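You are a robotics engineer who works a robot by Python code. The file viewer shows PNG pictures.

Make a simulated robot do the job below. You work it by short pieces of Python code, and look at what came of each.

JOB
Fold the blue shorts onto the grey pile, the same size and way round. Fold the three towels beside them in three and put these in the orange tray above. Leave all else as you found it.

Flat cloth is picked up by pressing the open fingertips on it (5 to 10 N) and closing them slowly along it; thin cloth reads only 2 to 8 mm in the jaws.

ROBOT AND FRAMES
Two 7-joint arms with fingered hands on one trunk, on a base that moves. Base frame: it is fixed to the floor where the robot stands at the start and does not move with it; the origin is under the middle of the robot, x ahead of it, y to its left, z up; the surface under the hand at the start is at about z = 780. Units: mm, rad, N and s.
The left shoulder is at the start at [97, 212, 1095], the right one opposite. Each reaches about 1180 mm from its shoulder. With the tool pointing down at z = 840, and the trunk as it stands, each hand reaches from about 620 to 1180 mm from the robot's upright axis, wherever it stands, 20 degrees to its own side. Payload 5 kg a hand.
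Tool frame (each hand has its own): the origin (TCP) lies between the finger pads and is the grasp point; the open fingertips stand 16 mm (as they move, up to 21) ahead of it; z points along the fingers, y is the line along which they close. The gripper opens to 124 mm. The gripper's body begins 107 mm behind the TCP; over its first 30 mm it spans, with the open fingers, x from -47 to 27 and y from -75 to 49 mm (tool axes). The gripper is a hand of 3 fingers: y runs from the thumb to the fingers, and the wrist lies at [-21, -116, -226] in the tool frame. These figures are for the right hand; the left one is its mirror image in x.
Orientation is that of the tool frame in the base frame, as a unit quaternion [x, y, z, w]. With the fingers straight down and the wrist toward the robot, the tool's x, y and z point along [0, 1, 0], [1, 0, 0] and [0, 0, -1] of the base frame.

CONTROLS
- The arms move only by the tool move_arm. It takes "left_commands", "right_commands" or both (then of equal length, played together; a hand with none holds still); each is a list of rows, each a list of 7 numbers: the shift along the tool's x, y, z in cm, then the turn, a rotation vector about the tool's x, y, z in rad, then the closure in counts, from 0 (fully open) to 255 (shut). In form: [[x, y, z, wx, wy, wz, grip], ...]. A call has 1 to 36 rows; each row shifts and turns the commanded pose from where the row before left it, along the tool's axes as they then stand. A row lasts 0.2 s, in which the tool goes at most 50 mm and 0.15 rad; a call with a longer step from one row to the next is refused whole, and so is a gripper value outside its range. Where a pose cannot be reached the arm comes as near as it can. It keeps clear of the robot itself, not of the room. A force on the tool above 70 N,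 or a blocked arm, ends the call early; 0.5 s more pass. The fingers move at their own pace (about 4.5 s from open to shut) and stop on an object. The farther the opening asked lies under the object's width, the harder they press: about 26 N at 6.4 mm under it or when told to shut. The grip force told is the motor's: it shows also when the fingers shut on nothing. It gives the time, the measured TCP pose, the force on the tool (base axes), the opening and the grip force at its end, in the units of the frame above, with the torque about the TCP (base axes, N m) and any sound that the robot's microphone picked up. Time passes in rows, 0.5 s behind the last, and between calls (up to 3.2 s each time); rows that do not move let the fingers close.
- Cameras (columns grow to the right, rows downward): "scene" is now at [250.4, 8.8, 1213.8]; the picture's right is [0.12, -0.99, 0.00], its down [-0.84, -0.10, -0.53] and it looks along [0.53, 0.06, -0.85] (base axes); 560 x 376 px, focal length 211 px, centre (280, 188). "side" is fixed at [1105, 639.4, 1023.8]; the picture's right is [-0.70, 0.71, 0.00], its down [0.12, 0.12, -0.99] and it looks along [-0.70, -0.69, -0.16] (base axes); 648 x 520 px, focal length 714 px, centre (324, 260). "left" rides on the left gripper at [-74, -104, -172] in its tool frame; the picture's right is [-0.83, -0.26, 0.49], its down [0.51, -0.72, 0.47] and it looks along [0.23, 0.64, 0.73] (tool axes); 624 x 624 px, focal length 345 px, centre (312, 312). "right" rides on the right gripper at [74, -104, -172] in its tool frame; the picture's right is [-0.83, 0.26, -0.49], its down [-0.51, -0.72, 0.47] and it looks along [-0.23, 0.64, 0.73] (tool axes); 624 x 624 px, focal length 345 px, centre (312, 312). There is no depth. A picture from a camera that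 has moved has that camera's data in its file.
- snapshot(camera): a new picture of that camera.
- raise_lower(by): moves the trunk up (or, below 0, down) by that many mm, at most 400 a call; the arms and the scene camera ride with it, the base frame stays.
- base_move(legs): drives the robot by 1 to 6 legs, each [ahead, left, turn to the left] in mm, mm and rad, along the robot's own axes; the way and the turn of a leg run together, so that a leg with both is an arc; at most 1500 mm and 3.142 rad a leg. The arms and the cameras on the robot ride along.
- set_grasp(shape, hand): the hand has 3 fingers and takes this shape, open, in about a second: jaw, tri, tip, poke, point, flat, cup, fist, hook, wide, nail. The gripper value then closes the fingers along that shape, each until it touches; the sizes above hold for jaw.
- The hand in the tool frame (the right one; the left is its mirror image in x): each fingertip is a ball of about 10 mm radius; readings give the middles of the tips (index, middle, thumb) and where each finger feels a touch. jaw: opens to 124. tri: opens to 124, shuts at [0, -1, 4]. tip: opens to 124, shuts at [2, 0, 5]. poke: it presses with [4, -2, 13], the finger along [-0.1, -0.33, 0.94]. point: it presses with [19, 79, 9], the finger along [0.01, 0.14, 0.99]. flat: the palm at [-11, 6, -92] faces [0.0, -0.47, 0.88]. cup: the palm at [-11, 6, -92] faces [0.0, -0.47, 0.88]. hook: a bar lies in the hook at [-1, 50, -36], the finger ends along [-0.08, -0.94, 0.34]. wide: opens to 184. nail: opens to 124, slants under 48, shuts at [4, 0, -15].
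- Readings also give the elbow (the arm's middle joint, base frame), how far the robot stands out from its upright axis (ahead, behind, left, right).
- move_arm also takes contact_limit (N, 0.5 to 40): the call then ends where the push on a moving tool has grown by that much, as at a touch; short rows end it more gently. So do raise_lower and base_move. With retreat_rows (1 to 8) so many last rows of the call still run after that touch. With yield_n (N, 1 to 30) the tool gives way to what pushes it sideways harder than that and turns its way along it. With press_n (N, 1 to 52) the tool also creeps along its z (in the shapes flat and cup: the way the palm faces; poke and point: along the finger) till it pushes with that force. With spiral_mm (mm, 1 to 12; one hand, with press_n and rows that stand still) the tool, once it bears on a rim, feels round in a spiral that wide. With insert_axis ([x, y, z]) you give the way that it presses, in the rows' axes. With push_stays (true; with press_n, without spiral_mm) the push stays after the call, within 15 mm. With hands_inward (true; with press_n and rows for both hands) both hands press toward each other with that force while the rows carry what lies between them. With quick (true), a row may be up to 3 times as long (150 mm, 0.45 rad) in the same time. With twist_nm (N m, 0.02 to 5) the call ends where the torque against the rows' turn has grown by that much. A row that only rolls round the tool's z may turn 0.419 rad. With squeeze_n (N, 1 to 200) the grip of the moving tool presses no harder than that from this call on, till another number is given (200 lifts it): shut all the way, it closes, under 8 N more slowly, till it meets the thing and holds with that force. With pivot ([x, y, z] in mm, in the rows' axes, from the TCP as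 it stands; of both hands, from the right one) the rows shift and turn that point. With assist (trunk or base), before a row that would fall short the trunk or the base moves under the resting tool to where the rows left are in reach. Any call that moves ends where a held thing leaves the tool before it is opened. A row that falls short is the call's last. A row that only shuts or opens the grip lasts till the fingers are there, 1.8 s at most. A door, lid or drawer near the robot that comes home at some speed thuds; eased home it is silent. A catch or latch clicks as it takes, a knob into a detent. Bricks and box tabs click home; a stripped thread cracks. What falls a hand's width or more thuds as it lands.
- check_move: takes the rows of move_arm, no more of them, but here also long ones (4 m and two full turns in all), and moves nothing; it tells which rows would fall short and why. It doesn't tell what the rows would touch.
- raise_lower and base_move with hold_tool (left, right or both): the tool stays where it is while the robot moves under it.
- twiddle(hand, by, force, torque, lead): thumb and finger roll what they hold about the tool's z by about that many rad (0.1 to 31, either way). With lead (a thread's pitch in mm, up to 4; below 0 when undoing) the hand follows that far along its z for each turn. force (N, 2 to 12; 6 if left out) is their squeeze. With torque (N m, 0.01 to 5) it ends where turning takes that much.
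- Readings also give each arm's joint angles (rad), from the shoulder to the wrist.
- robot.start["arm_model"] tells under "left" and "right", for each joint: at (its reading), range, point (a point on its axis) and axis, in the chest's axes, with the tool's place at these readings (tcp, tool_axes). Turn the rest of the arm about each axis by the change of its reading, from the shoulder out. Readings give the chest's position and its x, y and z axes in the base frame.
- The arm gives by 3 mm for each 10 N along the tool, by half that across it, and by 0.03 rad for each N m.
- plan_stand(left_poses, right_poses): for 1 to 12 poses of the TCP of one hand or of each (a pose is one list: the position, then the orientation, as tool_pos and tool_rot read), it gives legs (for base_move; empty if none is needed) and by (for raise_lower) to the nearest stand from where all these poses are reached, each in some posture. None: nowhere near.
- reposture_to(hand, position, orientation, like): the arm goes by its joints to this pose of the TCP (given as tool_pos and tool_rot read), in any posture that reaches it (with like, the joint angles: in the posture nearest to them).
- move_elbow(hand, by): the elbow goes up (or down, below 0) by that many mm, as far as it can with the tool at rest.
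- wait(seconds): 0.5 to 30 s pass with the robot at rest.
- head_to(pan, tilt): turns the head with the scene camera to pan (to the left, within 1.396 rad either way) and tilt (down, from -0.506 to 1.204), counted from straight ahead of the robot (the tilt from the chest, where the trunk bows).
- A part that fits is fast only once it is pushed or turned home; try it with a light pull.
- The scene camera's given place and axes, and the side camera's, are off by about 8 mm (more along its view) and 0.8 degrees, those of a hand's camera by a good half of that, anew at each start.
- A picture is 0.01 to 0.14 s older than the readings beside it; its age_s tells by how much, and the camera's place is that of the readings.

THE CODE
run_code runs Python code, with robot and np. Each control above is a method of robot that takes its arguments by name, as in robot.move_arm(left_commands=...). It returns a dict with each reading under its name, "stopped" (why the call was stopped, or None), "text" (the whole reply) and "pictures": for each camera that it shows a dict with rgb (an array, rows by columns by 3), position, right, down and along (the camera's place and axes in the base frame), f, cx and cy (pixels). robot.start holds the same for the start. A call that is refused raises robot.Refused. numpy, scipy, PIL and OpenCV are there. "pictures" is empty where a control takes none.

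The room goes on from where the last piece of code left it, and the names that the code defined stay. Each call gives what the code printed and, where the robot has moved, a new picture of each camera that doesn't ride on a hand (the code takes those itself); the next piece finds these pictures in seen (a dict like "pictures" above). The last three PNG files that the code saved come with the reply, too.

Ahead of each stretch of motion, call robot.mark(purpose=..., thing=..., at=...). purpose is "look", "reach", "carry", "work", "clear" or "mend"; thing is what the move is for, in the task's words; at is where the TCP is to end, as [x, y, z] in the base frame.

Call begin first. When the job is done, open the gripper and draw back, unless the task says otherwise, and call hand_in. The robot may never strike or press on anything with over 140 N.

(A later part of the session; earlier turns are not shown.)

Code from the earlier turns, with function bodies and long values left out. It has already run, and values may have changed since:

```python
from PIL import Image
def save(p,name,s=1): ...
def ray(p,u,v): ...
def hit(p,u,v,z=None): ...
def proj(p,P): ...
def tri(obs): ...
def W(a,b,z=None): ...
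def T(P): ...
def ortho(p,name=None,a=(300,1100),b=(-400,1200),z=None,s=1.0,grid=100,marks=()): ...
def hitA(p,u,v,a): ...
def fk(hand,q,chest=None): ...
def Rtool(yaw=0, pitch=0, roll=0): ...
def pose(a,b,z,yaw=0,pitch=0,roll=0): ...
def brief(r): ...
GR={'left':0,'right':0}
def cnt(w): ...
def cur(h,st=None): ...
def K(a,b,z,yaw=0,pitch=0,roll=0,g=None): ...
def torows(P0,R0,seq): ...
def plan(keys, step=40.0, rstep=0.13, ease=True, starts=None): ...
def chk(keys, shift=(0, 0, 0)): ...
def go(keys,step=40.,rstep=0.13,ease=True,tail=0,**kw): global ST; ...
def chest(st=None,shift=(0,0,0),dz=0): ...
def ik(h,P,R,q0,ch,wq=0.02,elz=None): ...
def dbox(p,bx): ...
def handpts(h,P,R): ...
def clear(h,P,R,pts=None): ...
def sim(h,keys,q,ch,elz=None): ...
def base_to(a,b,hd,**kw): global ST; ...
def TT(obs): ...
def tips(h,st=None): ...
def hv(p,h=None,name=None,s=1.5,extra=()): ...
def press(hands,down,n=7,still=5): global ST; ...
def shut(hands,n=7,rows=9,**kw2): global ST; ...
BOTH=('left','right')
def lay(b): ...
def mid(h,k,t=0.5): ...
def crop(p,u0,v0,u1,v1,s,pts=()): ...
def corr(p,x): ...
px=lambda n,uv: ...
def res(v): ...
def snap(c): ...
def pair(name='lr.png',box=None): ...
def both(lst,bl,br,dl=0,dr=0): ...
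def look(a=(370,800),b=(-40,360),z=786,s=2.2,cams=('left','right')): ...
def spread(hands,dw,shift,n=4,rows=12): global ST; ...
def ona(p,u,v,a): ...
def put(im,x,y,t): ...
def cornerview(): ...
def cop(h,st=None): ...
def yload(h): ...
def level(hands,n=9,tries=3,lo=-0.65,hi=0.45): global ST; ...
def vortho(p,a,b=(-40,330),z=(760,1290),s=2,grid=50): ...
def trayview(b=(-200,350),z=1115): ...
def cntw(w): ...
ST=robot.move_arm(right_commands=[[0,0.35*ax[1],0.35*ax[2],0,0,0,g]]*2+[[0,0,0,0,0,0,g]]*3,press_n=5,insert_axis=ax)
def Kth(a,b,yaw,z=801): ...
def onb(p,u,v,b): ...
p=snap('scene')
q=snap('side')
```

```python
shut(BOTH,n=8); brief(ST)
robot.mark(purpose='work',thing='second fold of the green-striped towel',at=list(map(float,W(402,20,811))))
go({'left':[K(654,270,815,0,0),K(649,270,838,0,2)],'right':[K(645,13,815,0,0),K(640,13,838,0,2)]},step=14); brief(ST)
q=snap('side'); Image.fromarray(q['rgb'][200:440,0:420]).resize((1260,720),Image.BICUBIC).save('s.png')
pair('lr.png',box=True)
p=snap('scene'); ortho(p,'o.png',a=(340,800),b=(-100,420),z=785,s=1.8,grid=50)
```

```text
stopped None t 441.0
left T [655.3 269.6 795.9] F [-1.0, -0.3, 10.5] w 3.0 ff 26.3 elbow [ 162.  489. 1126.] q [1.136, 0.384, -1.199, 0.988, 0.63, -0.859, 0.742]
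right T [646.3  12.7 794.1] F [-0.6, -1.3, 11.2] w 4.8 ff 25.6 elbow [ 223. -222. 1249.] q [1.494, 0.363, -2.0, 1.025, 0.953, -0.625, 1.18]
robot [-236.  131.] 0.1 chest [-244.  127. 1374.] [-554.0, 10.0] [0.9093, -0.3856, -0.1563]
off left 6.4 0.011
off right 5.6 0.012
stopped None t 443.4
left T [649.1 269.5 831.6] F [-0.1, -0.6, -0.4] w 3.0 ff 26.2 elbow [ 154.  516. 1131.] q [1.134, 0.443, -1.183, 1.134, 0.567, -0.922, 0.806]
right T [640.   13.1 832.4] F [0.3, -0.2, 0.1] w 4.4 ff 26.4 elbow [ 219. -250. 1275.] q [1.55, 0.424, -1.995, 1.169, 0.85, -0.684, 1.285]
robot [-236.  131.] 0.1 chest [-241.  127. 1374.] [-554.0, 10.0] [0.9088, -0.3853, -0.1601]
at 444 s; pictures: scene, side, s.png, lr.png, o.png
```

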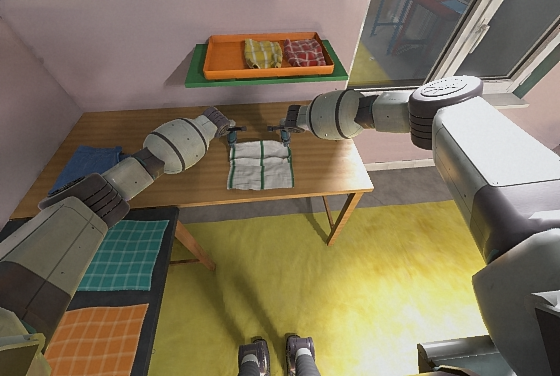

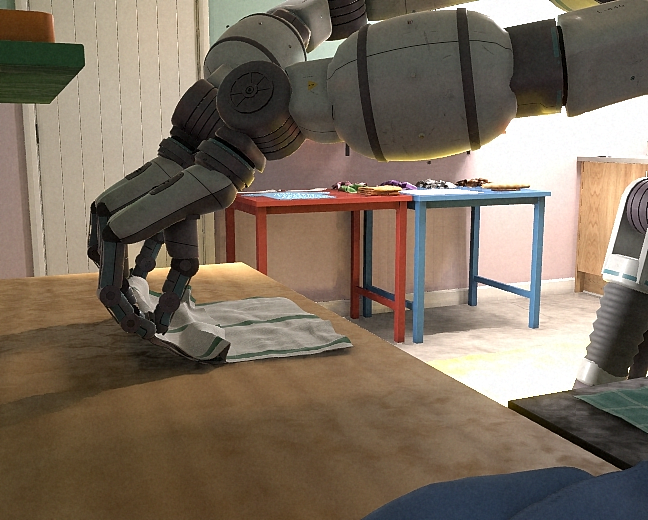

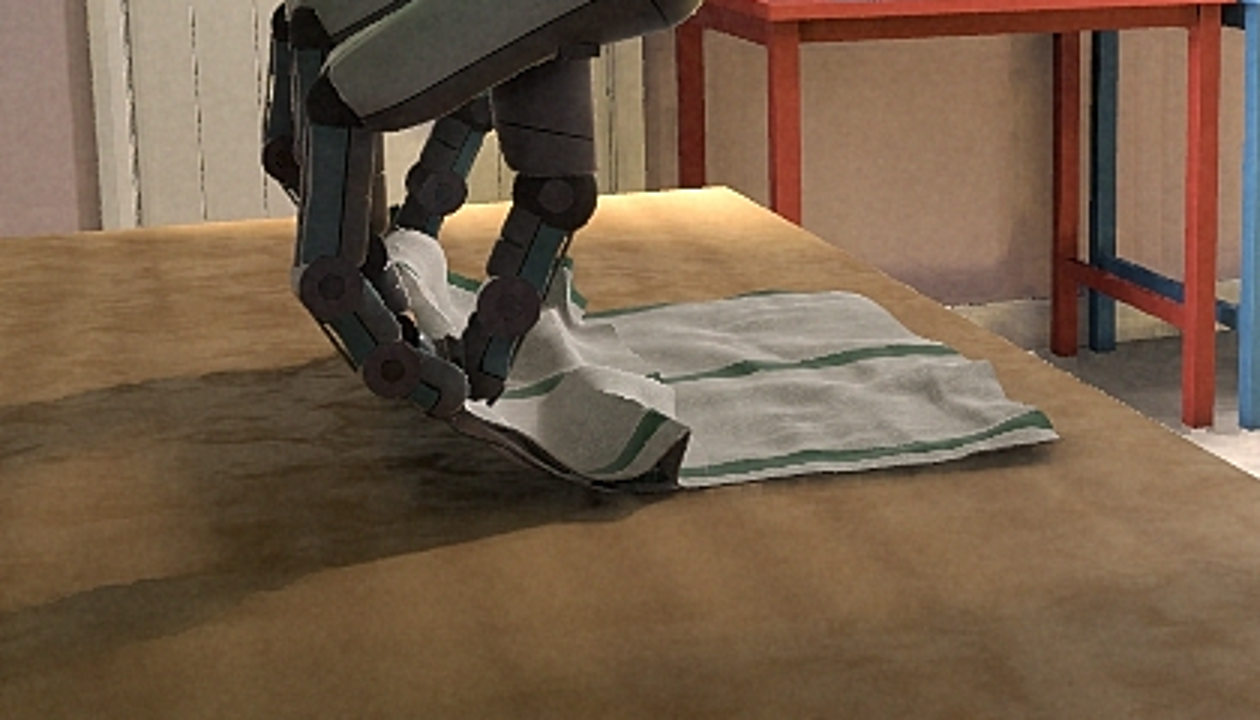

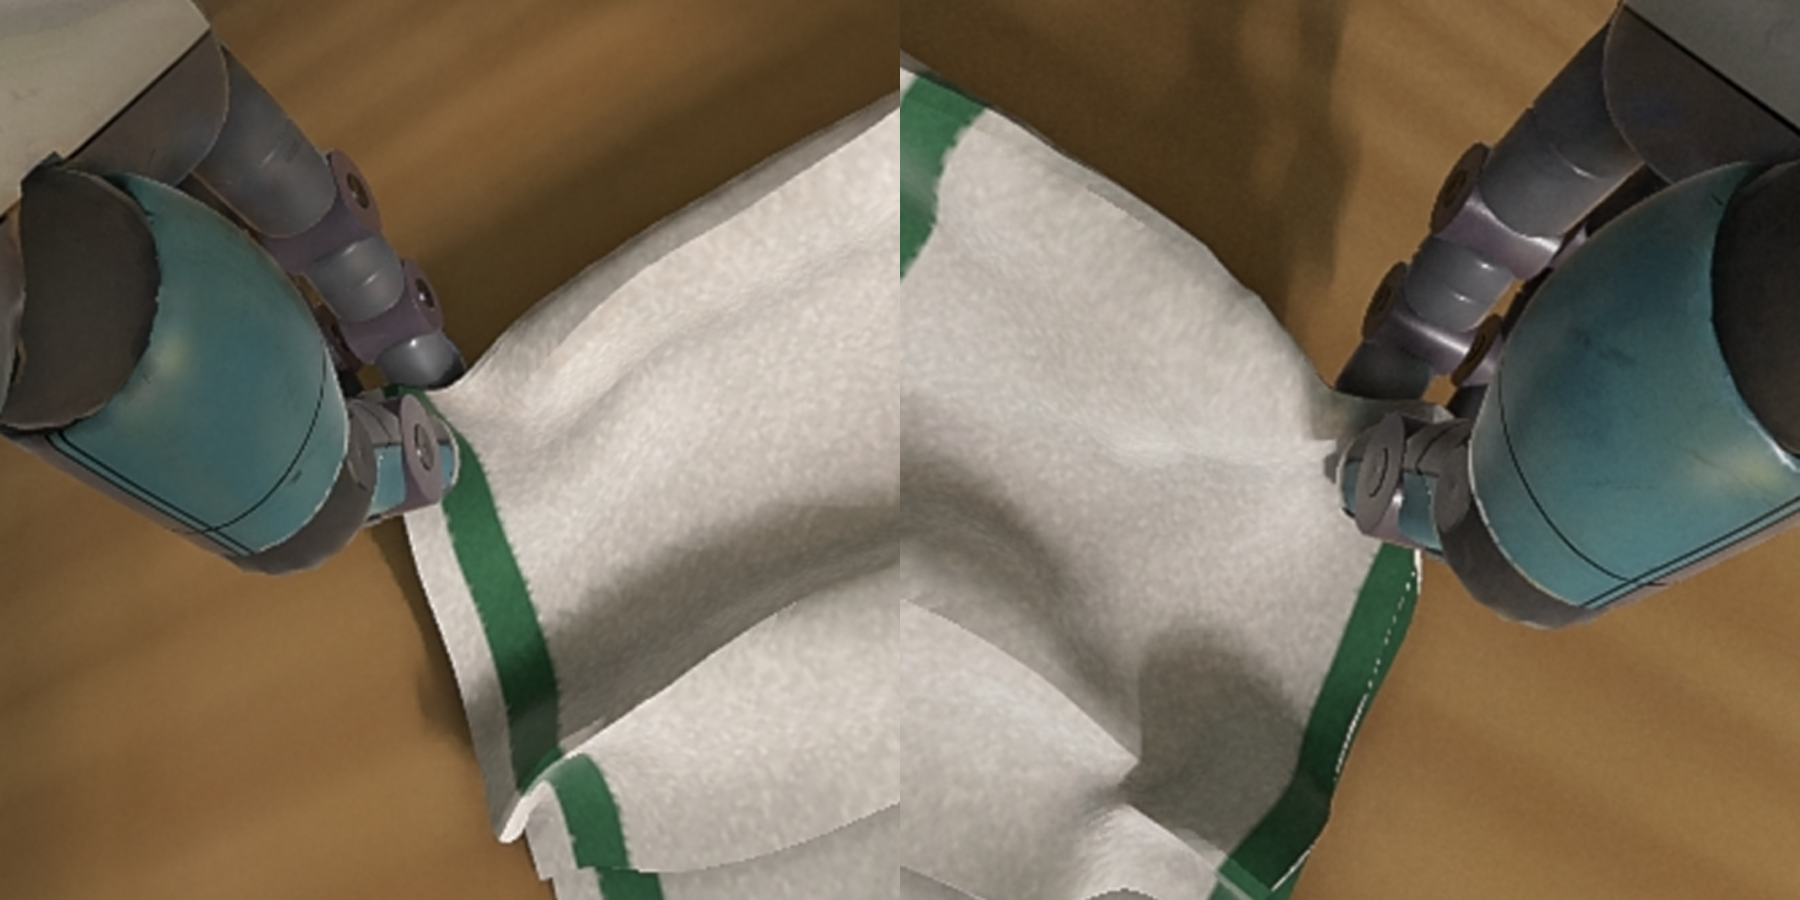

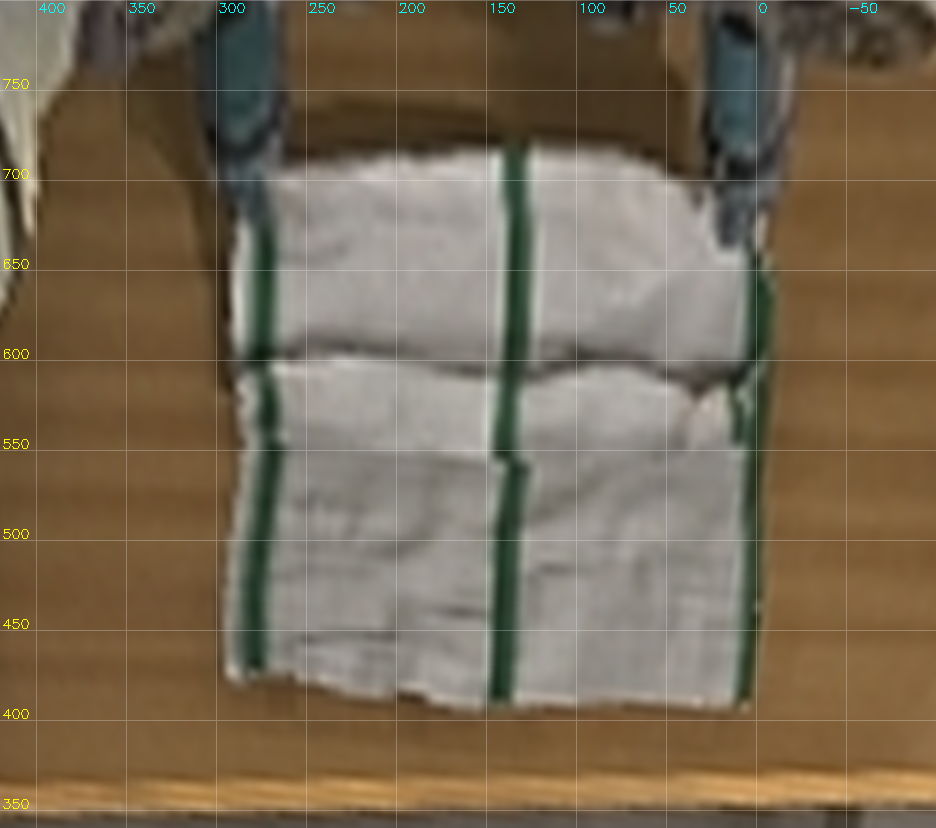

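```python
keys={'left':[K(626,270,876,0,6),K(576,270,903,-1,14),K(522,271,896,-2,22),K(475,272,864,-3,30),K(448,273,834,-3,34)],
      'right':[K(617,14,876,0,6),K(566,15,903,1,14),K(511,17,896,2,22),K(463,19,864,3,30),K(436,20,834,3,34)]}
print(chk(keys))
go(keys,step=24); brief(ST)
q=snap('side'); Image.fromarray(q['rgb'][200:440,100:520]).resize((1260,720),Image.BICUBIC).save('s.png')
look(a=(340,700),b=(-40,340),z=800,s=2.2)
p=snap('scene'); ortho(p,'o.png',a=(340,700),b=(-100,420),z=790,s=1.8,grid=50)
```

```text
every row is in reach
left fingertips at the last pose, as now bent (base frame): [[527.0, 62.0, 836.0], [535.0, 85.0, 836.0], [516.0, 77.0, 828.0]]
right fingertips at the last pose, as now bent (base frame): [[423.0, -150.0, 837.0], [412.0, -171.0, 836.0], [405.0, -150.0, 828.0]]
stopped None t 447.4
left T [448.8 273.4 832.8] F [-0.4, -0.4, -0.2] w 2.6 ff 26.0 elbow [ -39.  647. 1051.] q [0.639, 0.763, -1.114, 1.845, -0.506, -0.892, 1.515]
right T [436.8  20.2 833. ] F [-1.3, -1.3, -0.4] w 4.1 ff 25.9 elbow [ 119. -373. 1193.] q [1.286, 0.719, -1.983, 1.864, -0.417, -1.211, 2.019]
robot [-236.  131.] 0.1 chest [-241.  127. 1374.] [-554.0, 10.0] [0.9088, -0.3854, -0.1597]
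at 447 s; pictures: scene, side, s.png, o2.png, o.png
```

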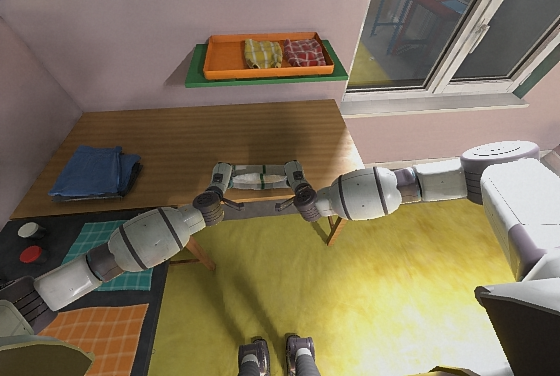

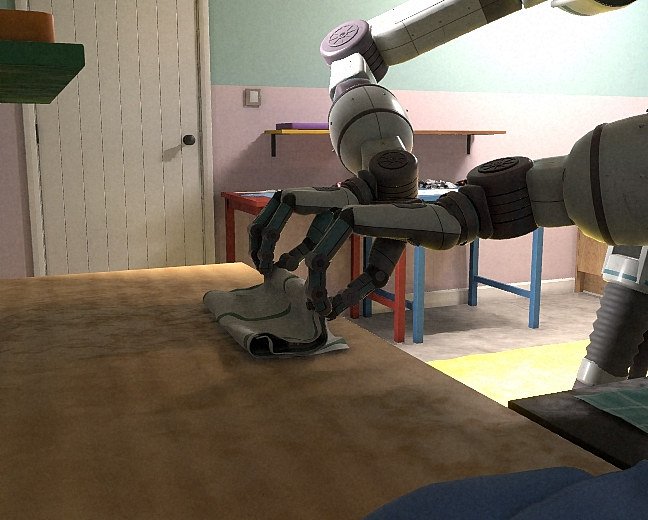

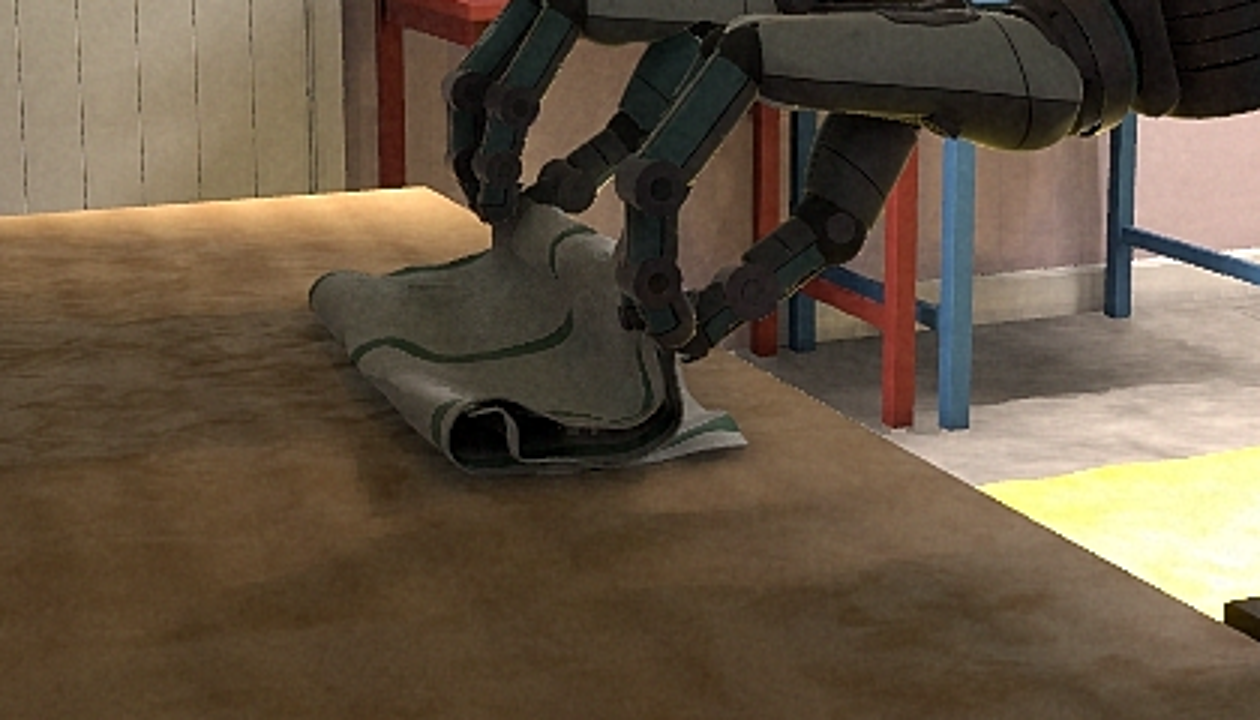

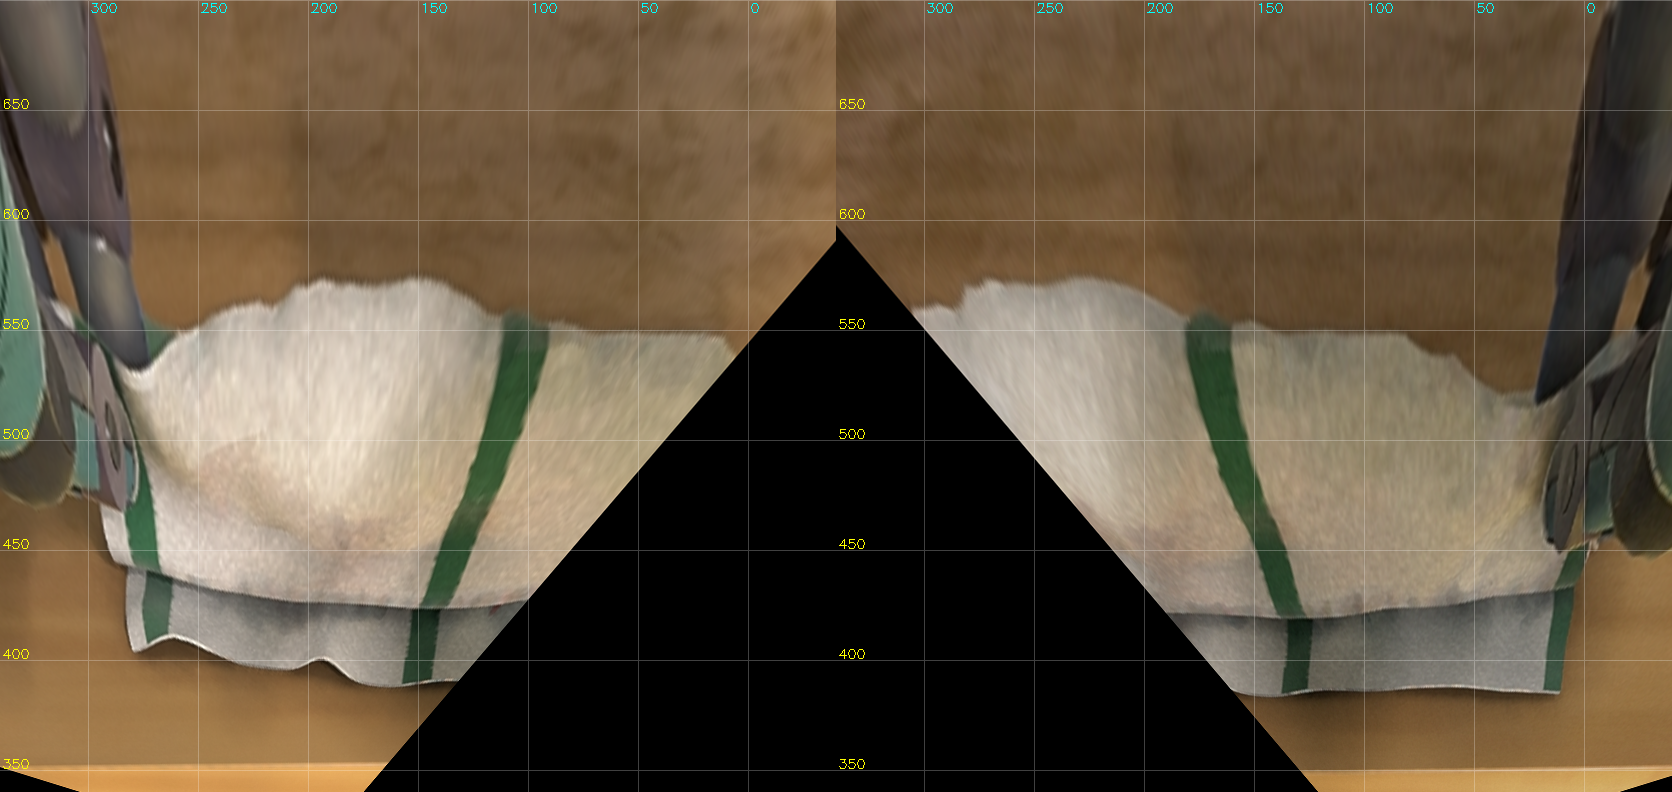

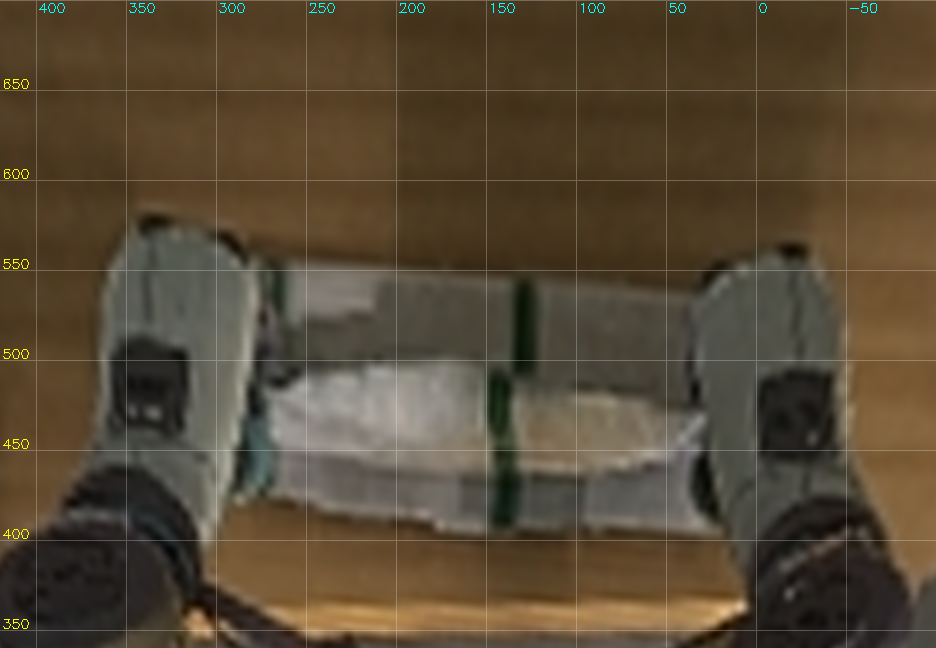

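```python
keys={'left':[K(430,274,822,-3,35),K(419,274,810,-3,36)],'right':[K(417,20,822,3,35),K(406,20,810,3,36)]}
print(chk(keys))
go(keys,step=12); brief(ST)
q=snap('side'); Image.fromarray(q['rgb'][200:440,100:520]).resize((1260,720),Image.BICUBIC).save('s.png')
look(a=(340,640),b=(-40,340),z=795,s=2.2)
p=snap('scene'); ortho(p,'o.png',a=(340,700),b=(-100,420),z=795,s=1.8,grid=50)
```

```text
every row is in reach
left fingertips at the last pose, as now bent (base frame): [[500.0, 74.0, 813.0], [508.0, 97.0, 814.0], [489.0, 89.0, 805.0]]
right fingertips at the last pose, as now bent (base frame): [[395.0, -138.0, 815.0], [384.0, -159.0, 814.0], [377.0, -139.0, 805.0]]
stopped None t 449.0
left T [418.8 274.4 810.7] F [0.3, -0.2, -0.4] w 2.6 ff 25.9 elbow [ -67.  648. 1037.] q [0.555, 0.764, -1.101, 1.855, -0.648, -0.892, 1.587]
right T [405.3  20.3 810.4] F [-1.2, -1.5, -0.3] w 4.1 ff 25.9 elbow [ 107. -373. 1172.] q [1.229, 0.717, -2.004, 1.874, -0.517, -1.274, 2.063]
robot [-236.  131.] 0.1 chest [-240.  128. 1373.] [-554.0, 10.0] [0.9086, -0.3853, -0.1615]
at 449 s; pictures: scene, side, s.png, o2.png, o.png
```

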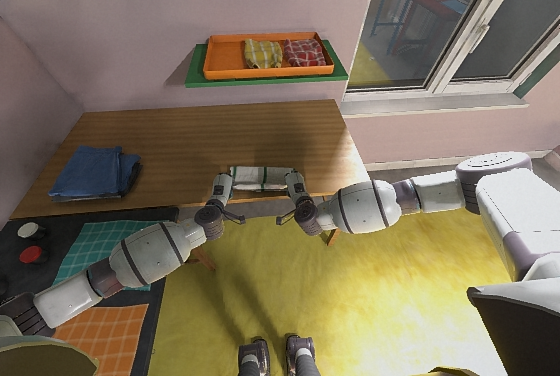

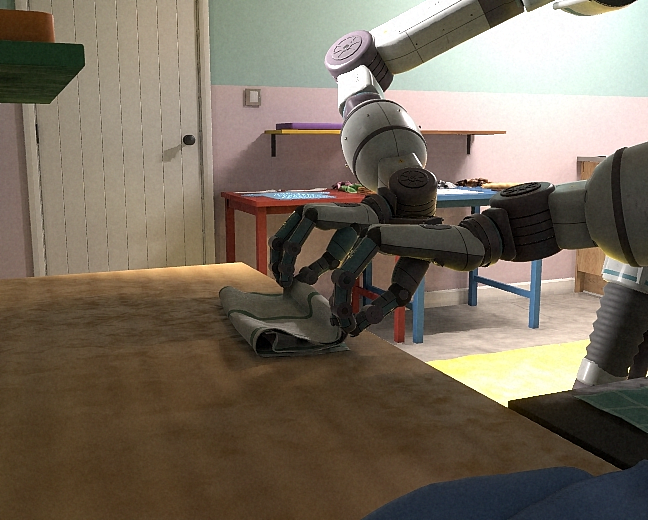

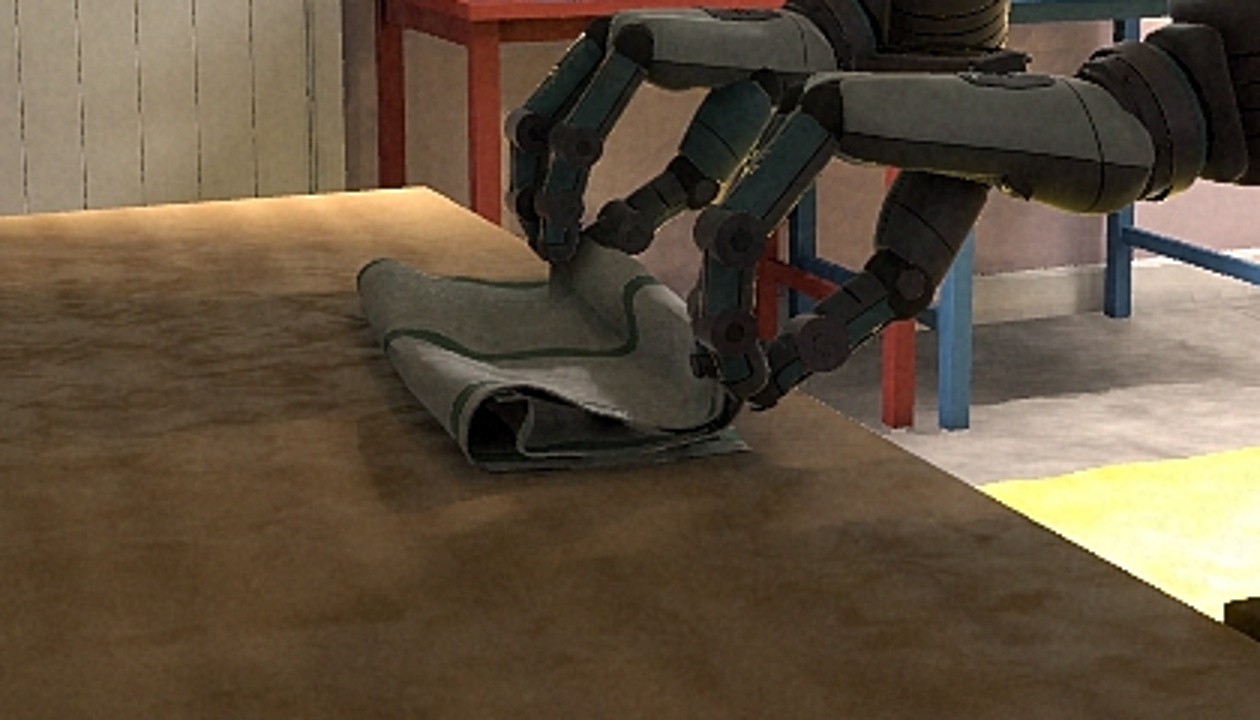

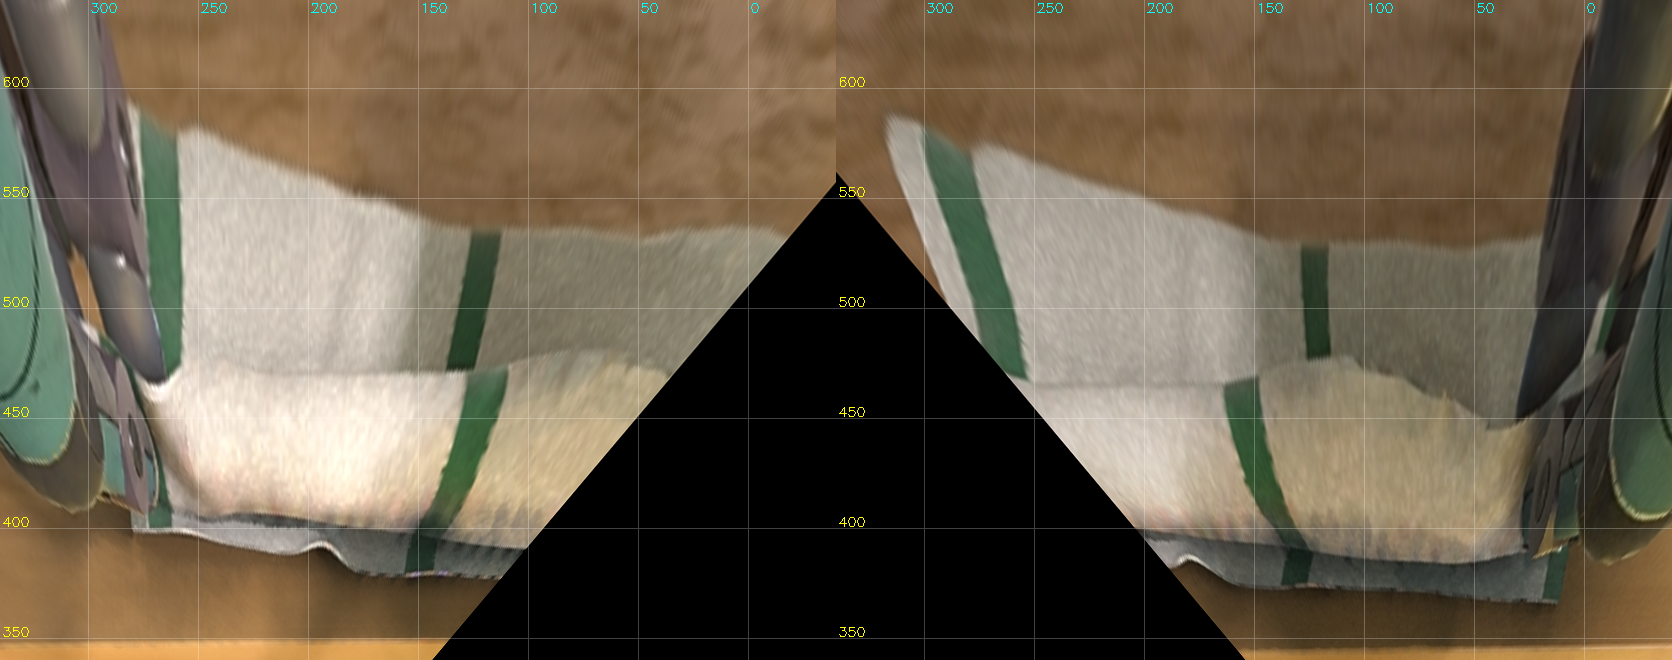

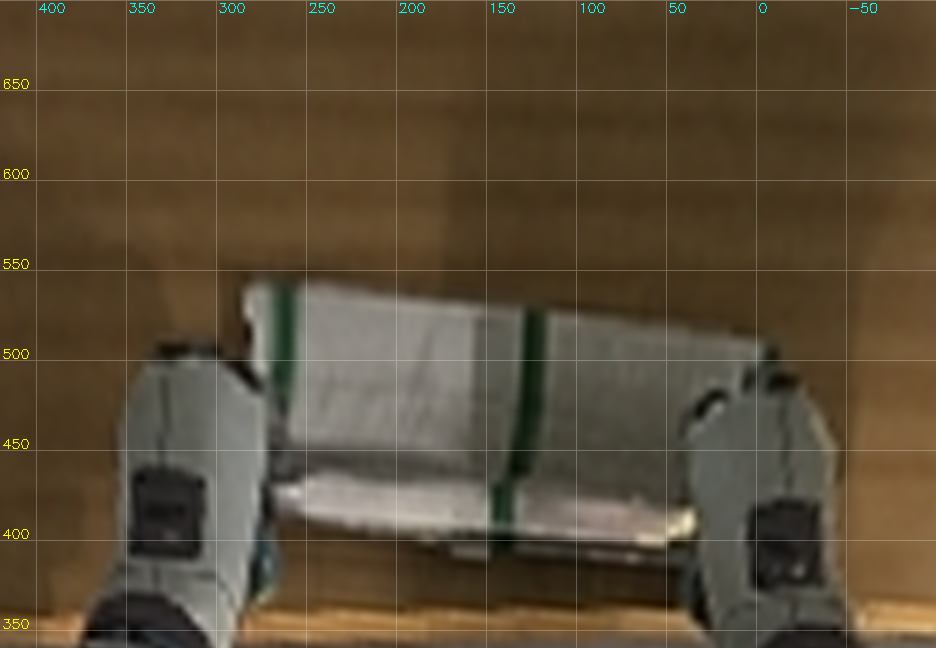

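```python
robot.mark(purpose='clear',thing='green-striped towel, folded in three',at=list(map(float,W(400,20,880))))
GR['left']=cnt(2.6); GR['right']=cnt(4.1)
go({'left':[K(417,274,811,-3,36,g=cnt(26))],'right':[K(404,20,811,3,36,g=cnt(26))]},step=0.7,ease=False,tail=1); brief(ST)
go({'left':[K(402,275,816,-3,36),K(386,280,842,-3,34),K(385,300,890,-3,26)],'right':[K(389,19,816,3,36),K(374,16,842,3,34),K(385,8,885,12,22)]},step=20); brief(ST)
q=snap('side'); Image.fromarray(q['rgb'][200:440,100:520]).resize((1260,720),Image.BICUBIC).save('s.png')
look(a=(340,640),b=(-40,340),z=795,s=2.2)
p=snap('scene'); ortho(p,'o.png',a=(340,700),b=(-100,420),z=795,s=1.8,grid=50)
```

```text
stopped None t 451.2
left T [416.8 274.4 810.8] F [0.2, -0.3, 0.1] w 24.8 ff 0.0 elbow [ -68.  649. 1037.] q [0.553, 0.768, -1.101, 1.859, -0.649, -0.894, 1.587]
right T [404.   20.2 811.2] F [-1.2, -1.4, -0.2] w 23.7 ff 0.0 elbow [ 108. -374. 1173.] q [1.229, 0.719, -2.004, 1.878, -0.517, -1.276, 2.061]
robot [-236.  131.] 0.1 chest [-241.  128. 1373.] [-554.0, 10.0] [0.9086, -0.3853, -0.1614]
stopped None t 453.0
left T [384.4 299.9 889.3] F [0.0, -0.2, -0.4] w 24.8 ff 0.0 elbow [ -58.  698. 1098.] q [0.656, 0.911, -1.096, 2.098, -0.23, -1.04, 1.361]
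right T [385.9   7.9 884.4] F [-0.3, -1.2, -0.2] w 23.7 ff 0.2 elbow [  98. -427. 1264.] q [1.454, 0.866, -2.021, 2.072, -0.147, -1.012, 1.812]
robot [-236.  131.] 0.1 chest [-241.  128. 1374.] [-554.0, 10.0] [0.9089, -0.3854, -0.1596]
at 453 s; pictures: scene, side, s.png, o2.png, o.png
```

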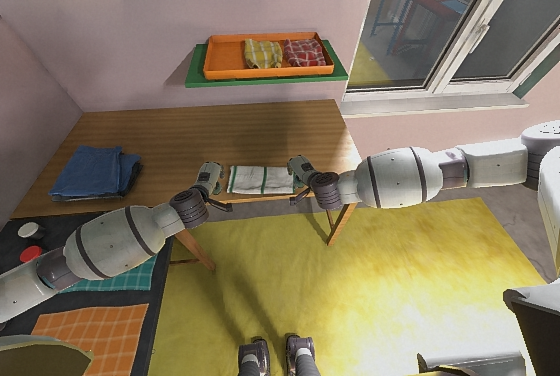

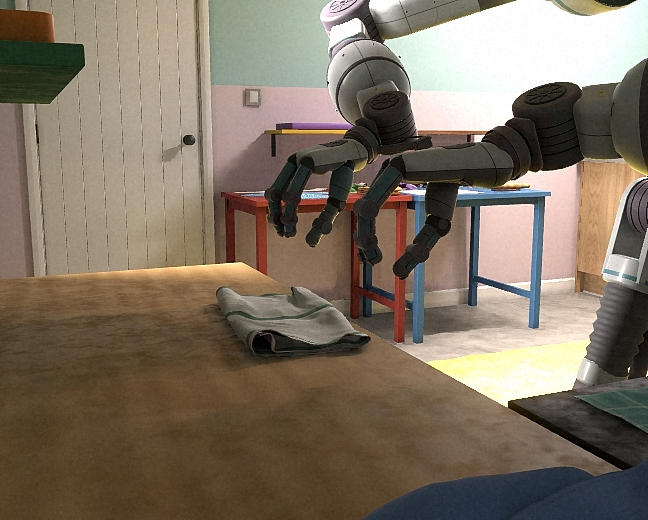

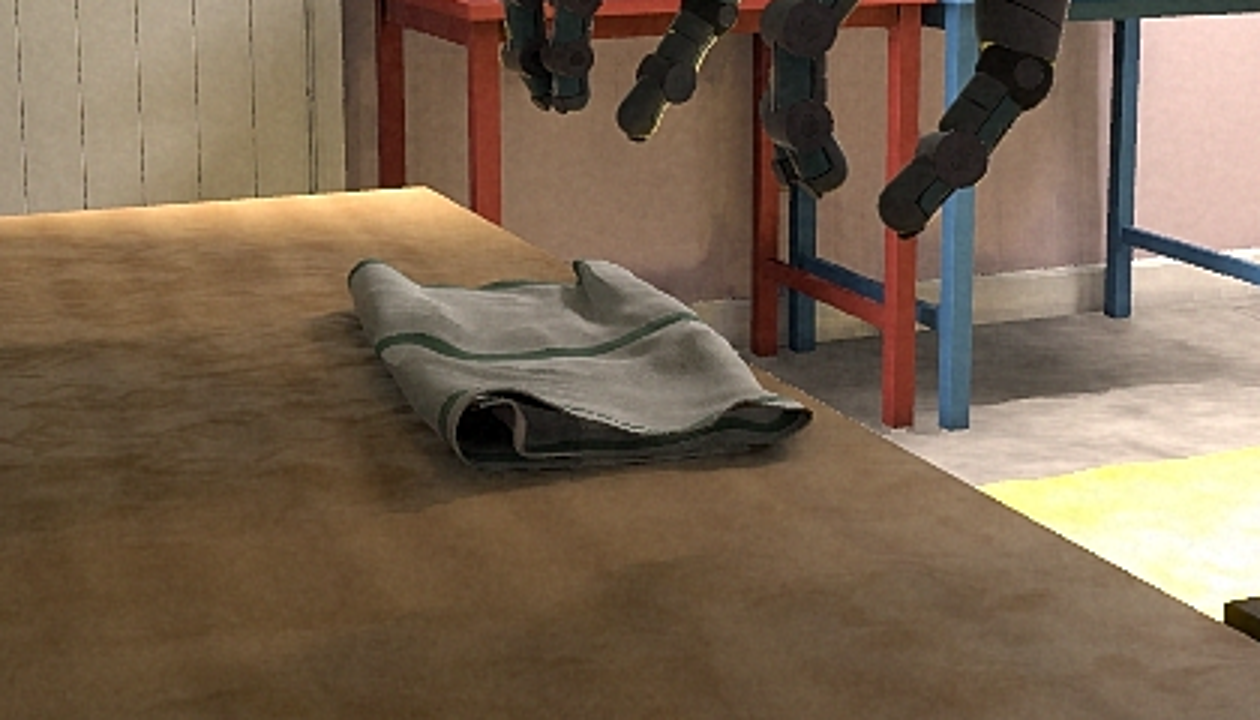

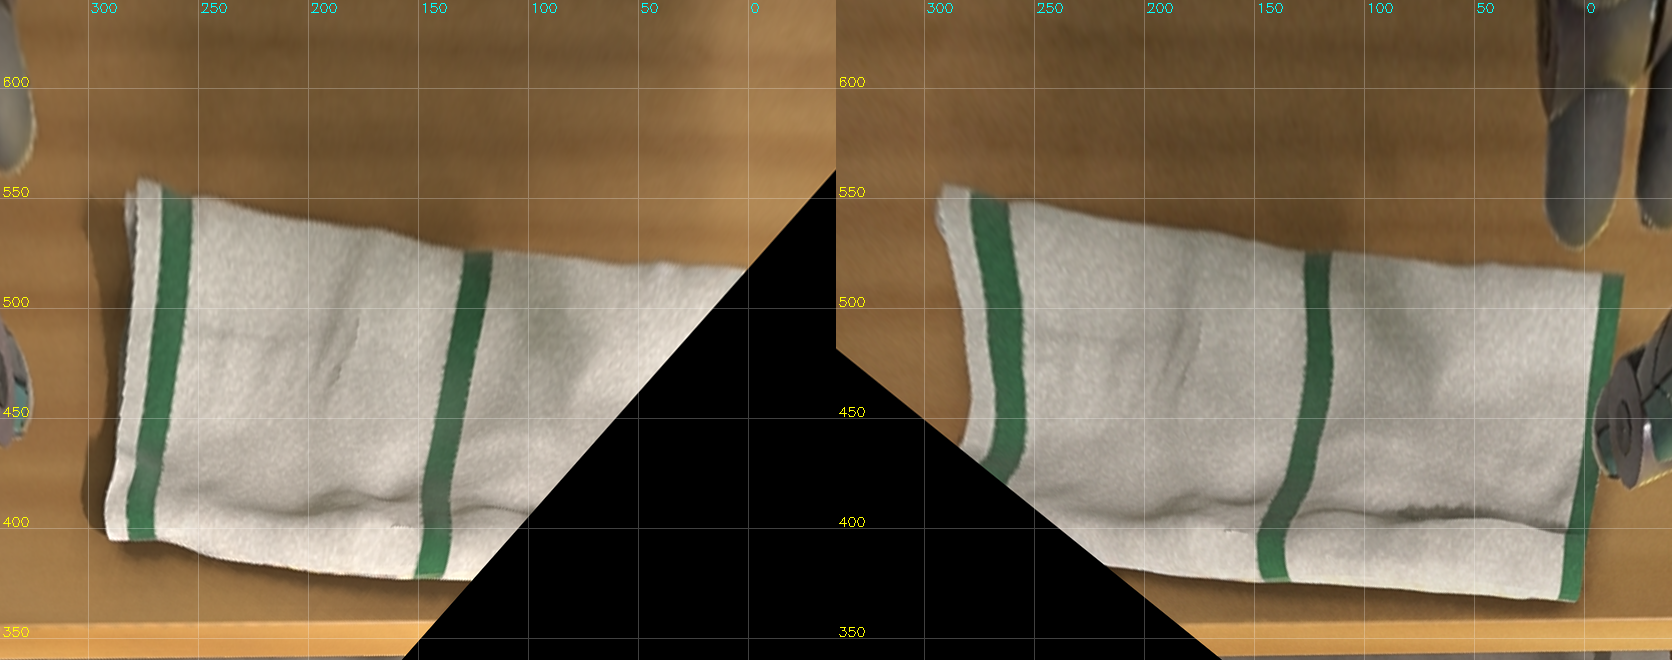

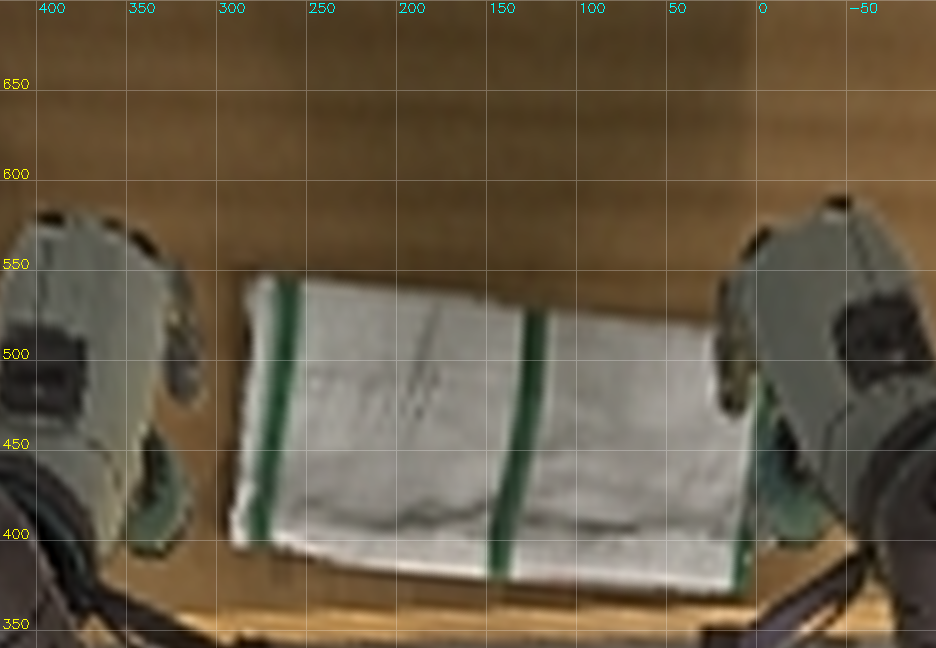

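```python
keys={'left':[K(386,325,920,-2,22),K(388,350,945,0,20),K(390,365,955,0,20),K(390,365,955,0,20)],
      'right':[K(410,15,890,40,12,g=cnt(38)),K(438,34,880,72,3,g=cnt(52)),K(448,44,850,85,-0.6),K(448,44,824,85,-0.6)]}
print(chk(keys))
print(ST['text'][-900:])
```

```text
every row is in reach
left fingertips at the last pose, as now bent (base frame): [[519.0, 164.0, 958.0], [530.0, 187.0, 959.0], [484.0, 189.0, 944.0]]
right fingertips at the last pose, as now bent (base frame): [[432.0, -112.0, 819.0], [454.0, -123.0, 819.0], [417.0, -157.0, 821.0]]
098, -0.23, -1.04, 1.361]
left_elbow: [221.9, 663.9, 1098.1]
right_tool_pos: [357.8, -144.8, 884.4]
right_tool_rot: [0.759, 0.623, 0.121, 0.147]
right_contact_force: [-0.3, -1.2, -0.2]
right_ft_torque: [0.14, -0.06, 0.15]
right_gripper_width: 23.7
right_finger_force: 0.2
right_shape: jaw
right_fingertips: [[7.6, 22.6, 4.7], [-15.8, 23.4, 5.1], [0.4, -24.4, 4.0]]
right_joint angles: [1.454, 0.866, -2.021, 2.072, -0.147, -1.012, 1.812]
right_elbow: [-77.9, -431.2, 1264.3]
left joints allow a turn about the tool's z of: [1.571, -2.443]
right joints allow a turn about the tool's z of: [1.92, -5.585]
trunk travel left (down, up): [-554.0, 10.0]
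robot x, y, heading: [-165.0, 213.0, -0.403]
stands out: [680.0, 260.0, 660.0, 640.0]
chest position: [-171.0, 212.1, 1373.8]
chest axes: [[0.9089, -0.3854, -0.1596], [0.3904, 0.9207, -0.0001], [0.1469, -0.0622, 0.9872]]
head pan, tilt: [-0.099, 0.951]
at 453 s; pictures: scene, side
```

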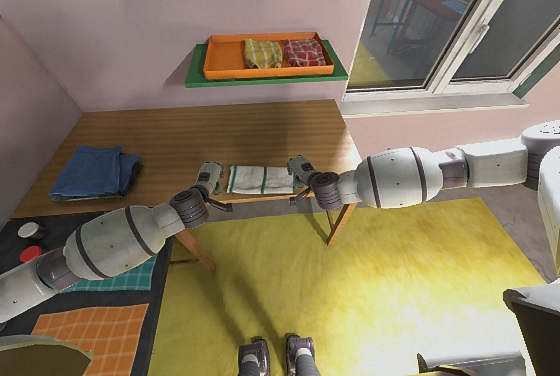

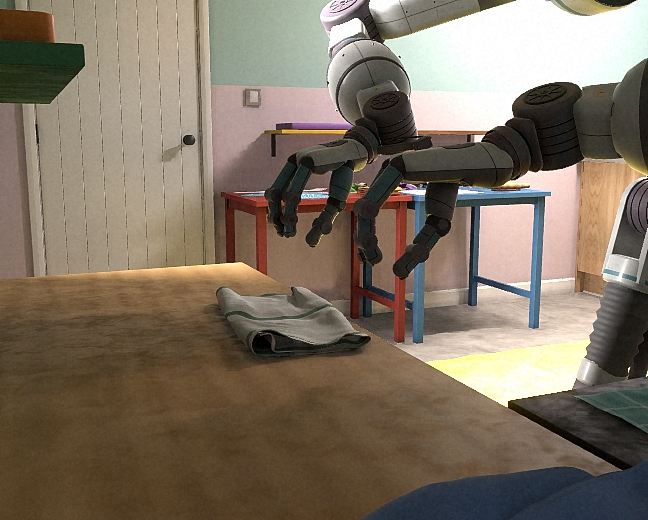

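```python
robot.mark(purpose='reach',thing='right end of the folded green-striped towel',at=list(map(float,W(448,44,802))))
go(keys,step=30); brief(ST)
q=snap('side'); Image.fromarray(q['rgb'][200:440,100:520]).resize((1260,720),Image.BICUBIC).save('s.png')
pr=snap('right'); ortho(pr,'o.png',a=(340,600),b=(-60,320),z=797,s=2.6,grid=50,marks=[T(t)[:2] for t in tips('right')])
print([T(t).round() for t in tips('right')])
```

```text
stopped None t 456.5
left T [390.  364.9 955.1] F [0.0, 0.2, -0.3] w 24.8 ff 0.0 elbow [ -59.  741. 1165.] q [0.77, 1.054, -1.045, 2.173, 0.091, -1.079, 1.274]
right T [447.7  43.6 824.3] F [0.2, -0.5, 0.3] w 50.3 ff 0.1 elbow [ 225. -264. 1374.] q [1.803, 0.433, -2.484, 1.396, -0.171, 0.435, 1.506]
robot [-236.  131.] 0.1 chest [-241.  128. 1374.] [-554.0, 10.0] [0.9088, -0.3853, -0.1599]
[array([443.,  79., 819.]), array([467.,  78., 819.]), array([444.,   7., 820.])]
at 456 s; pictures: scene, side, s.png, o.png
```

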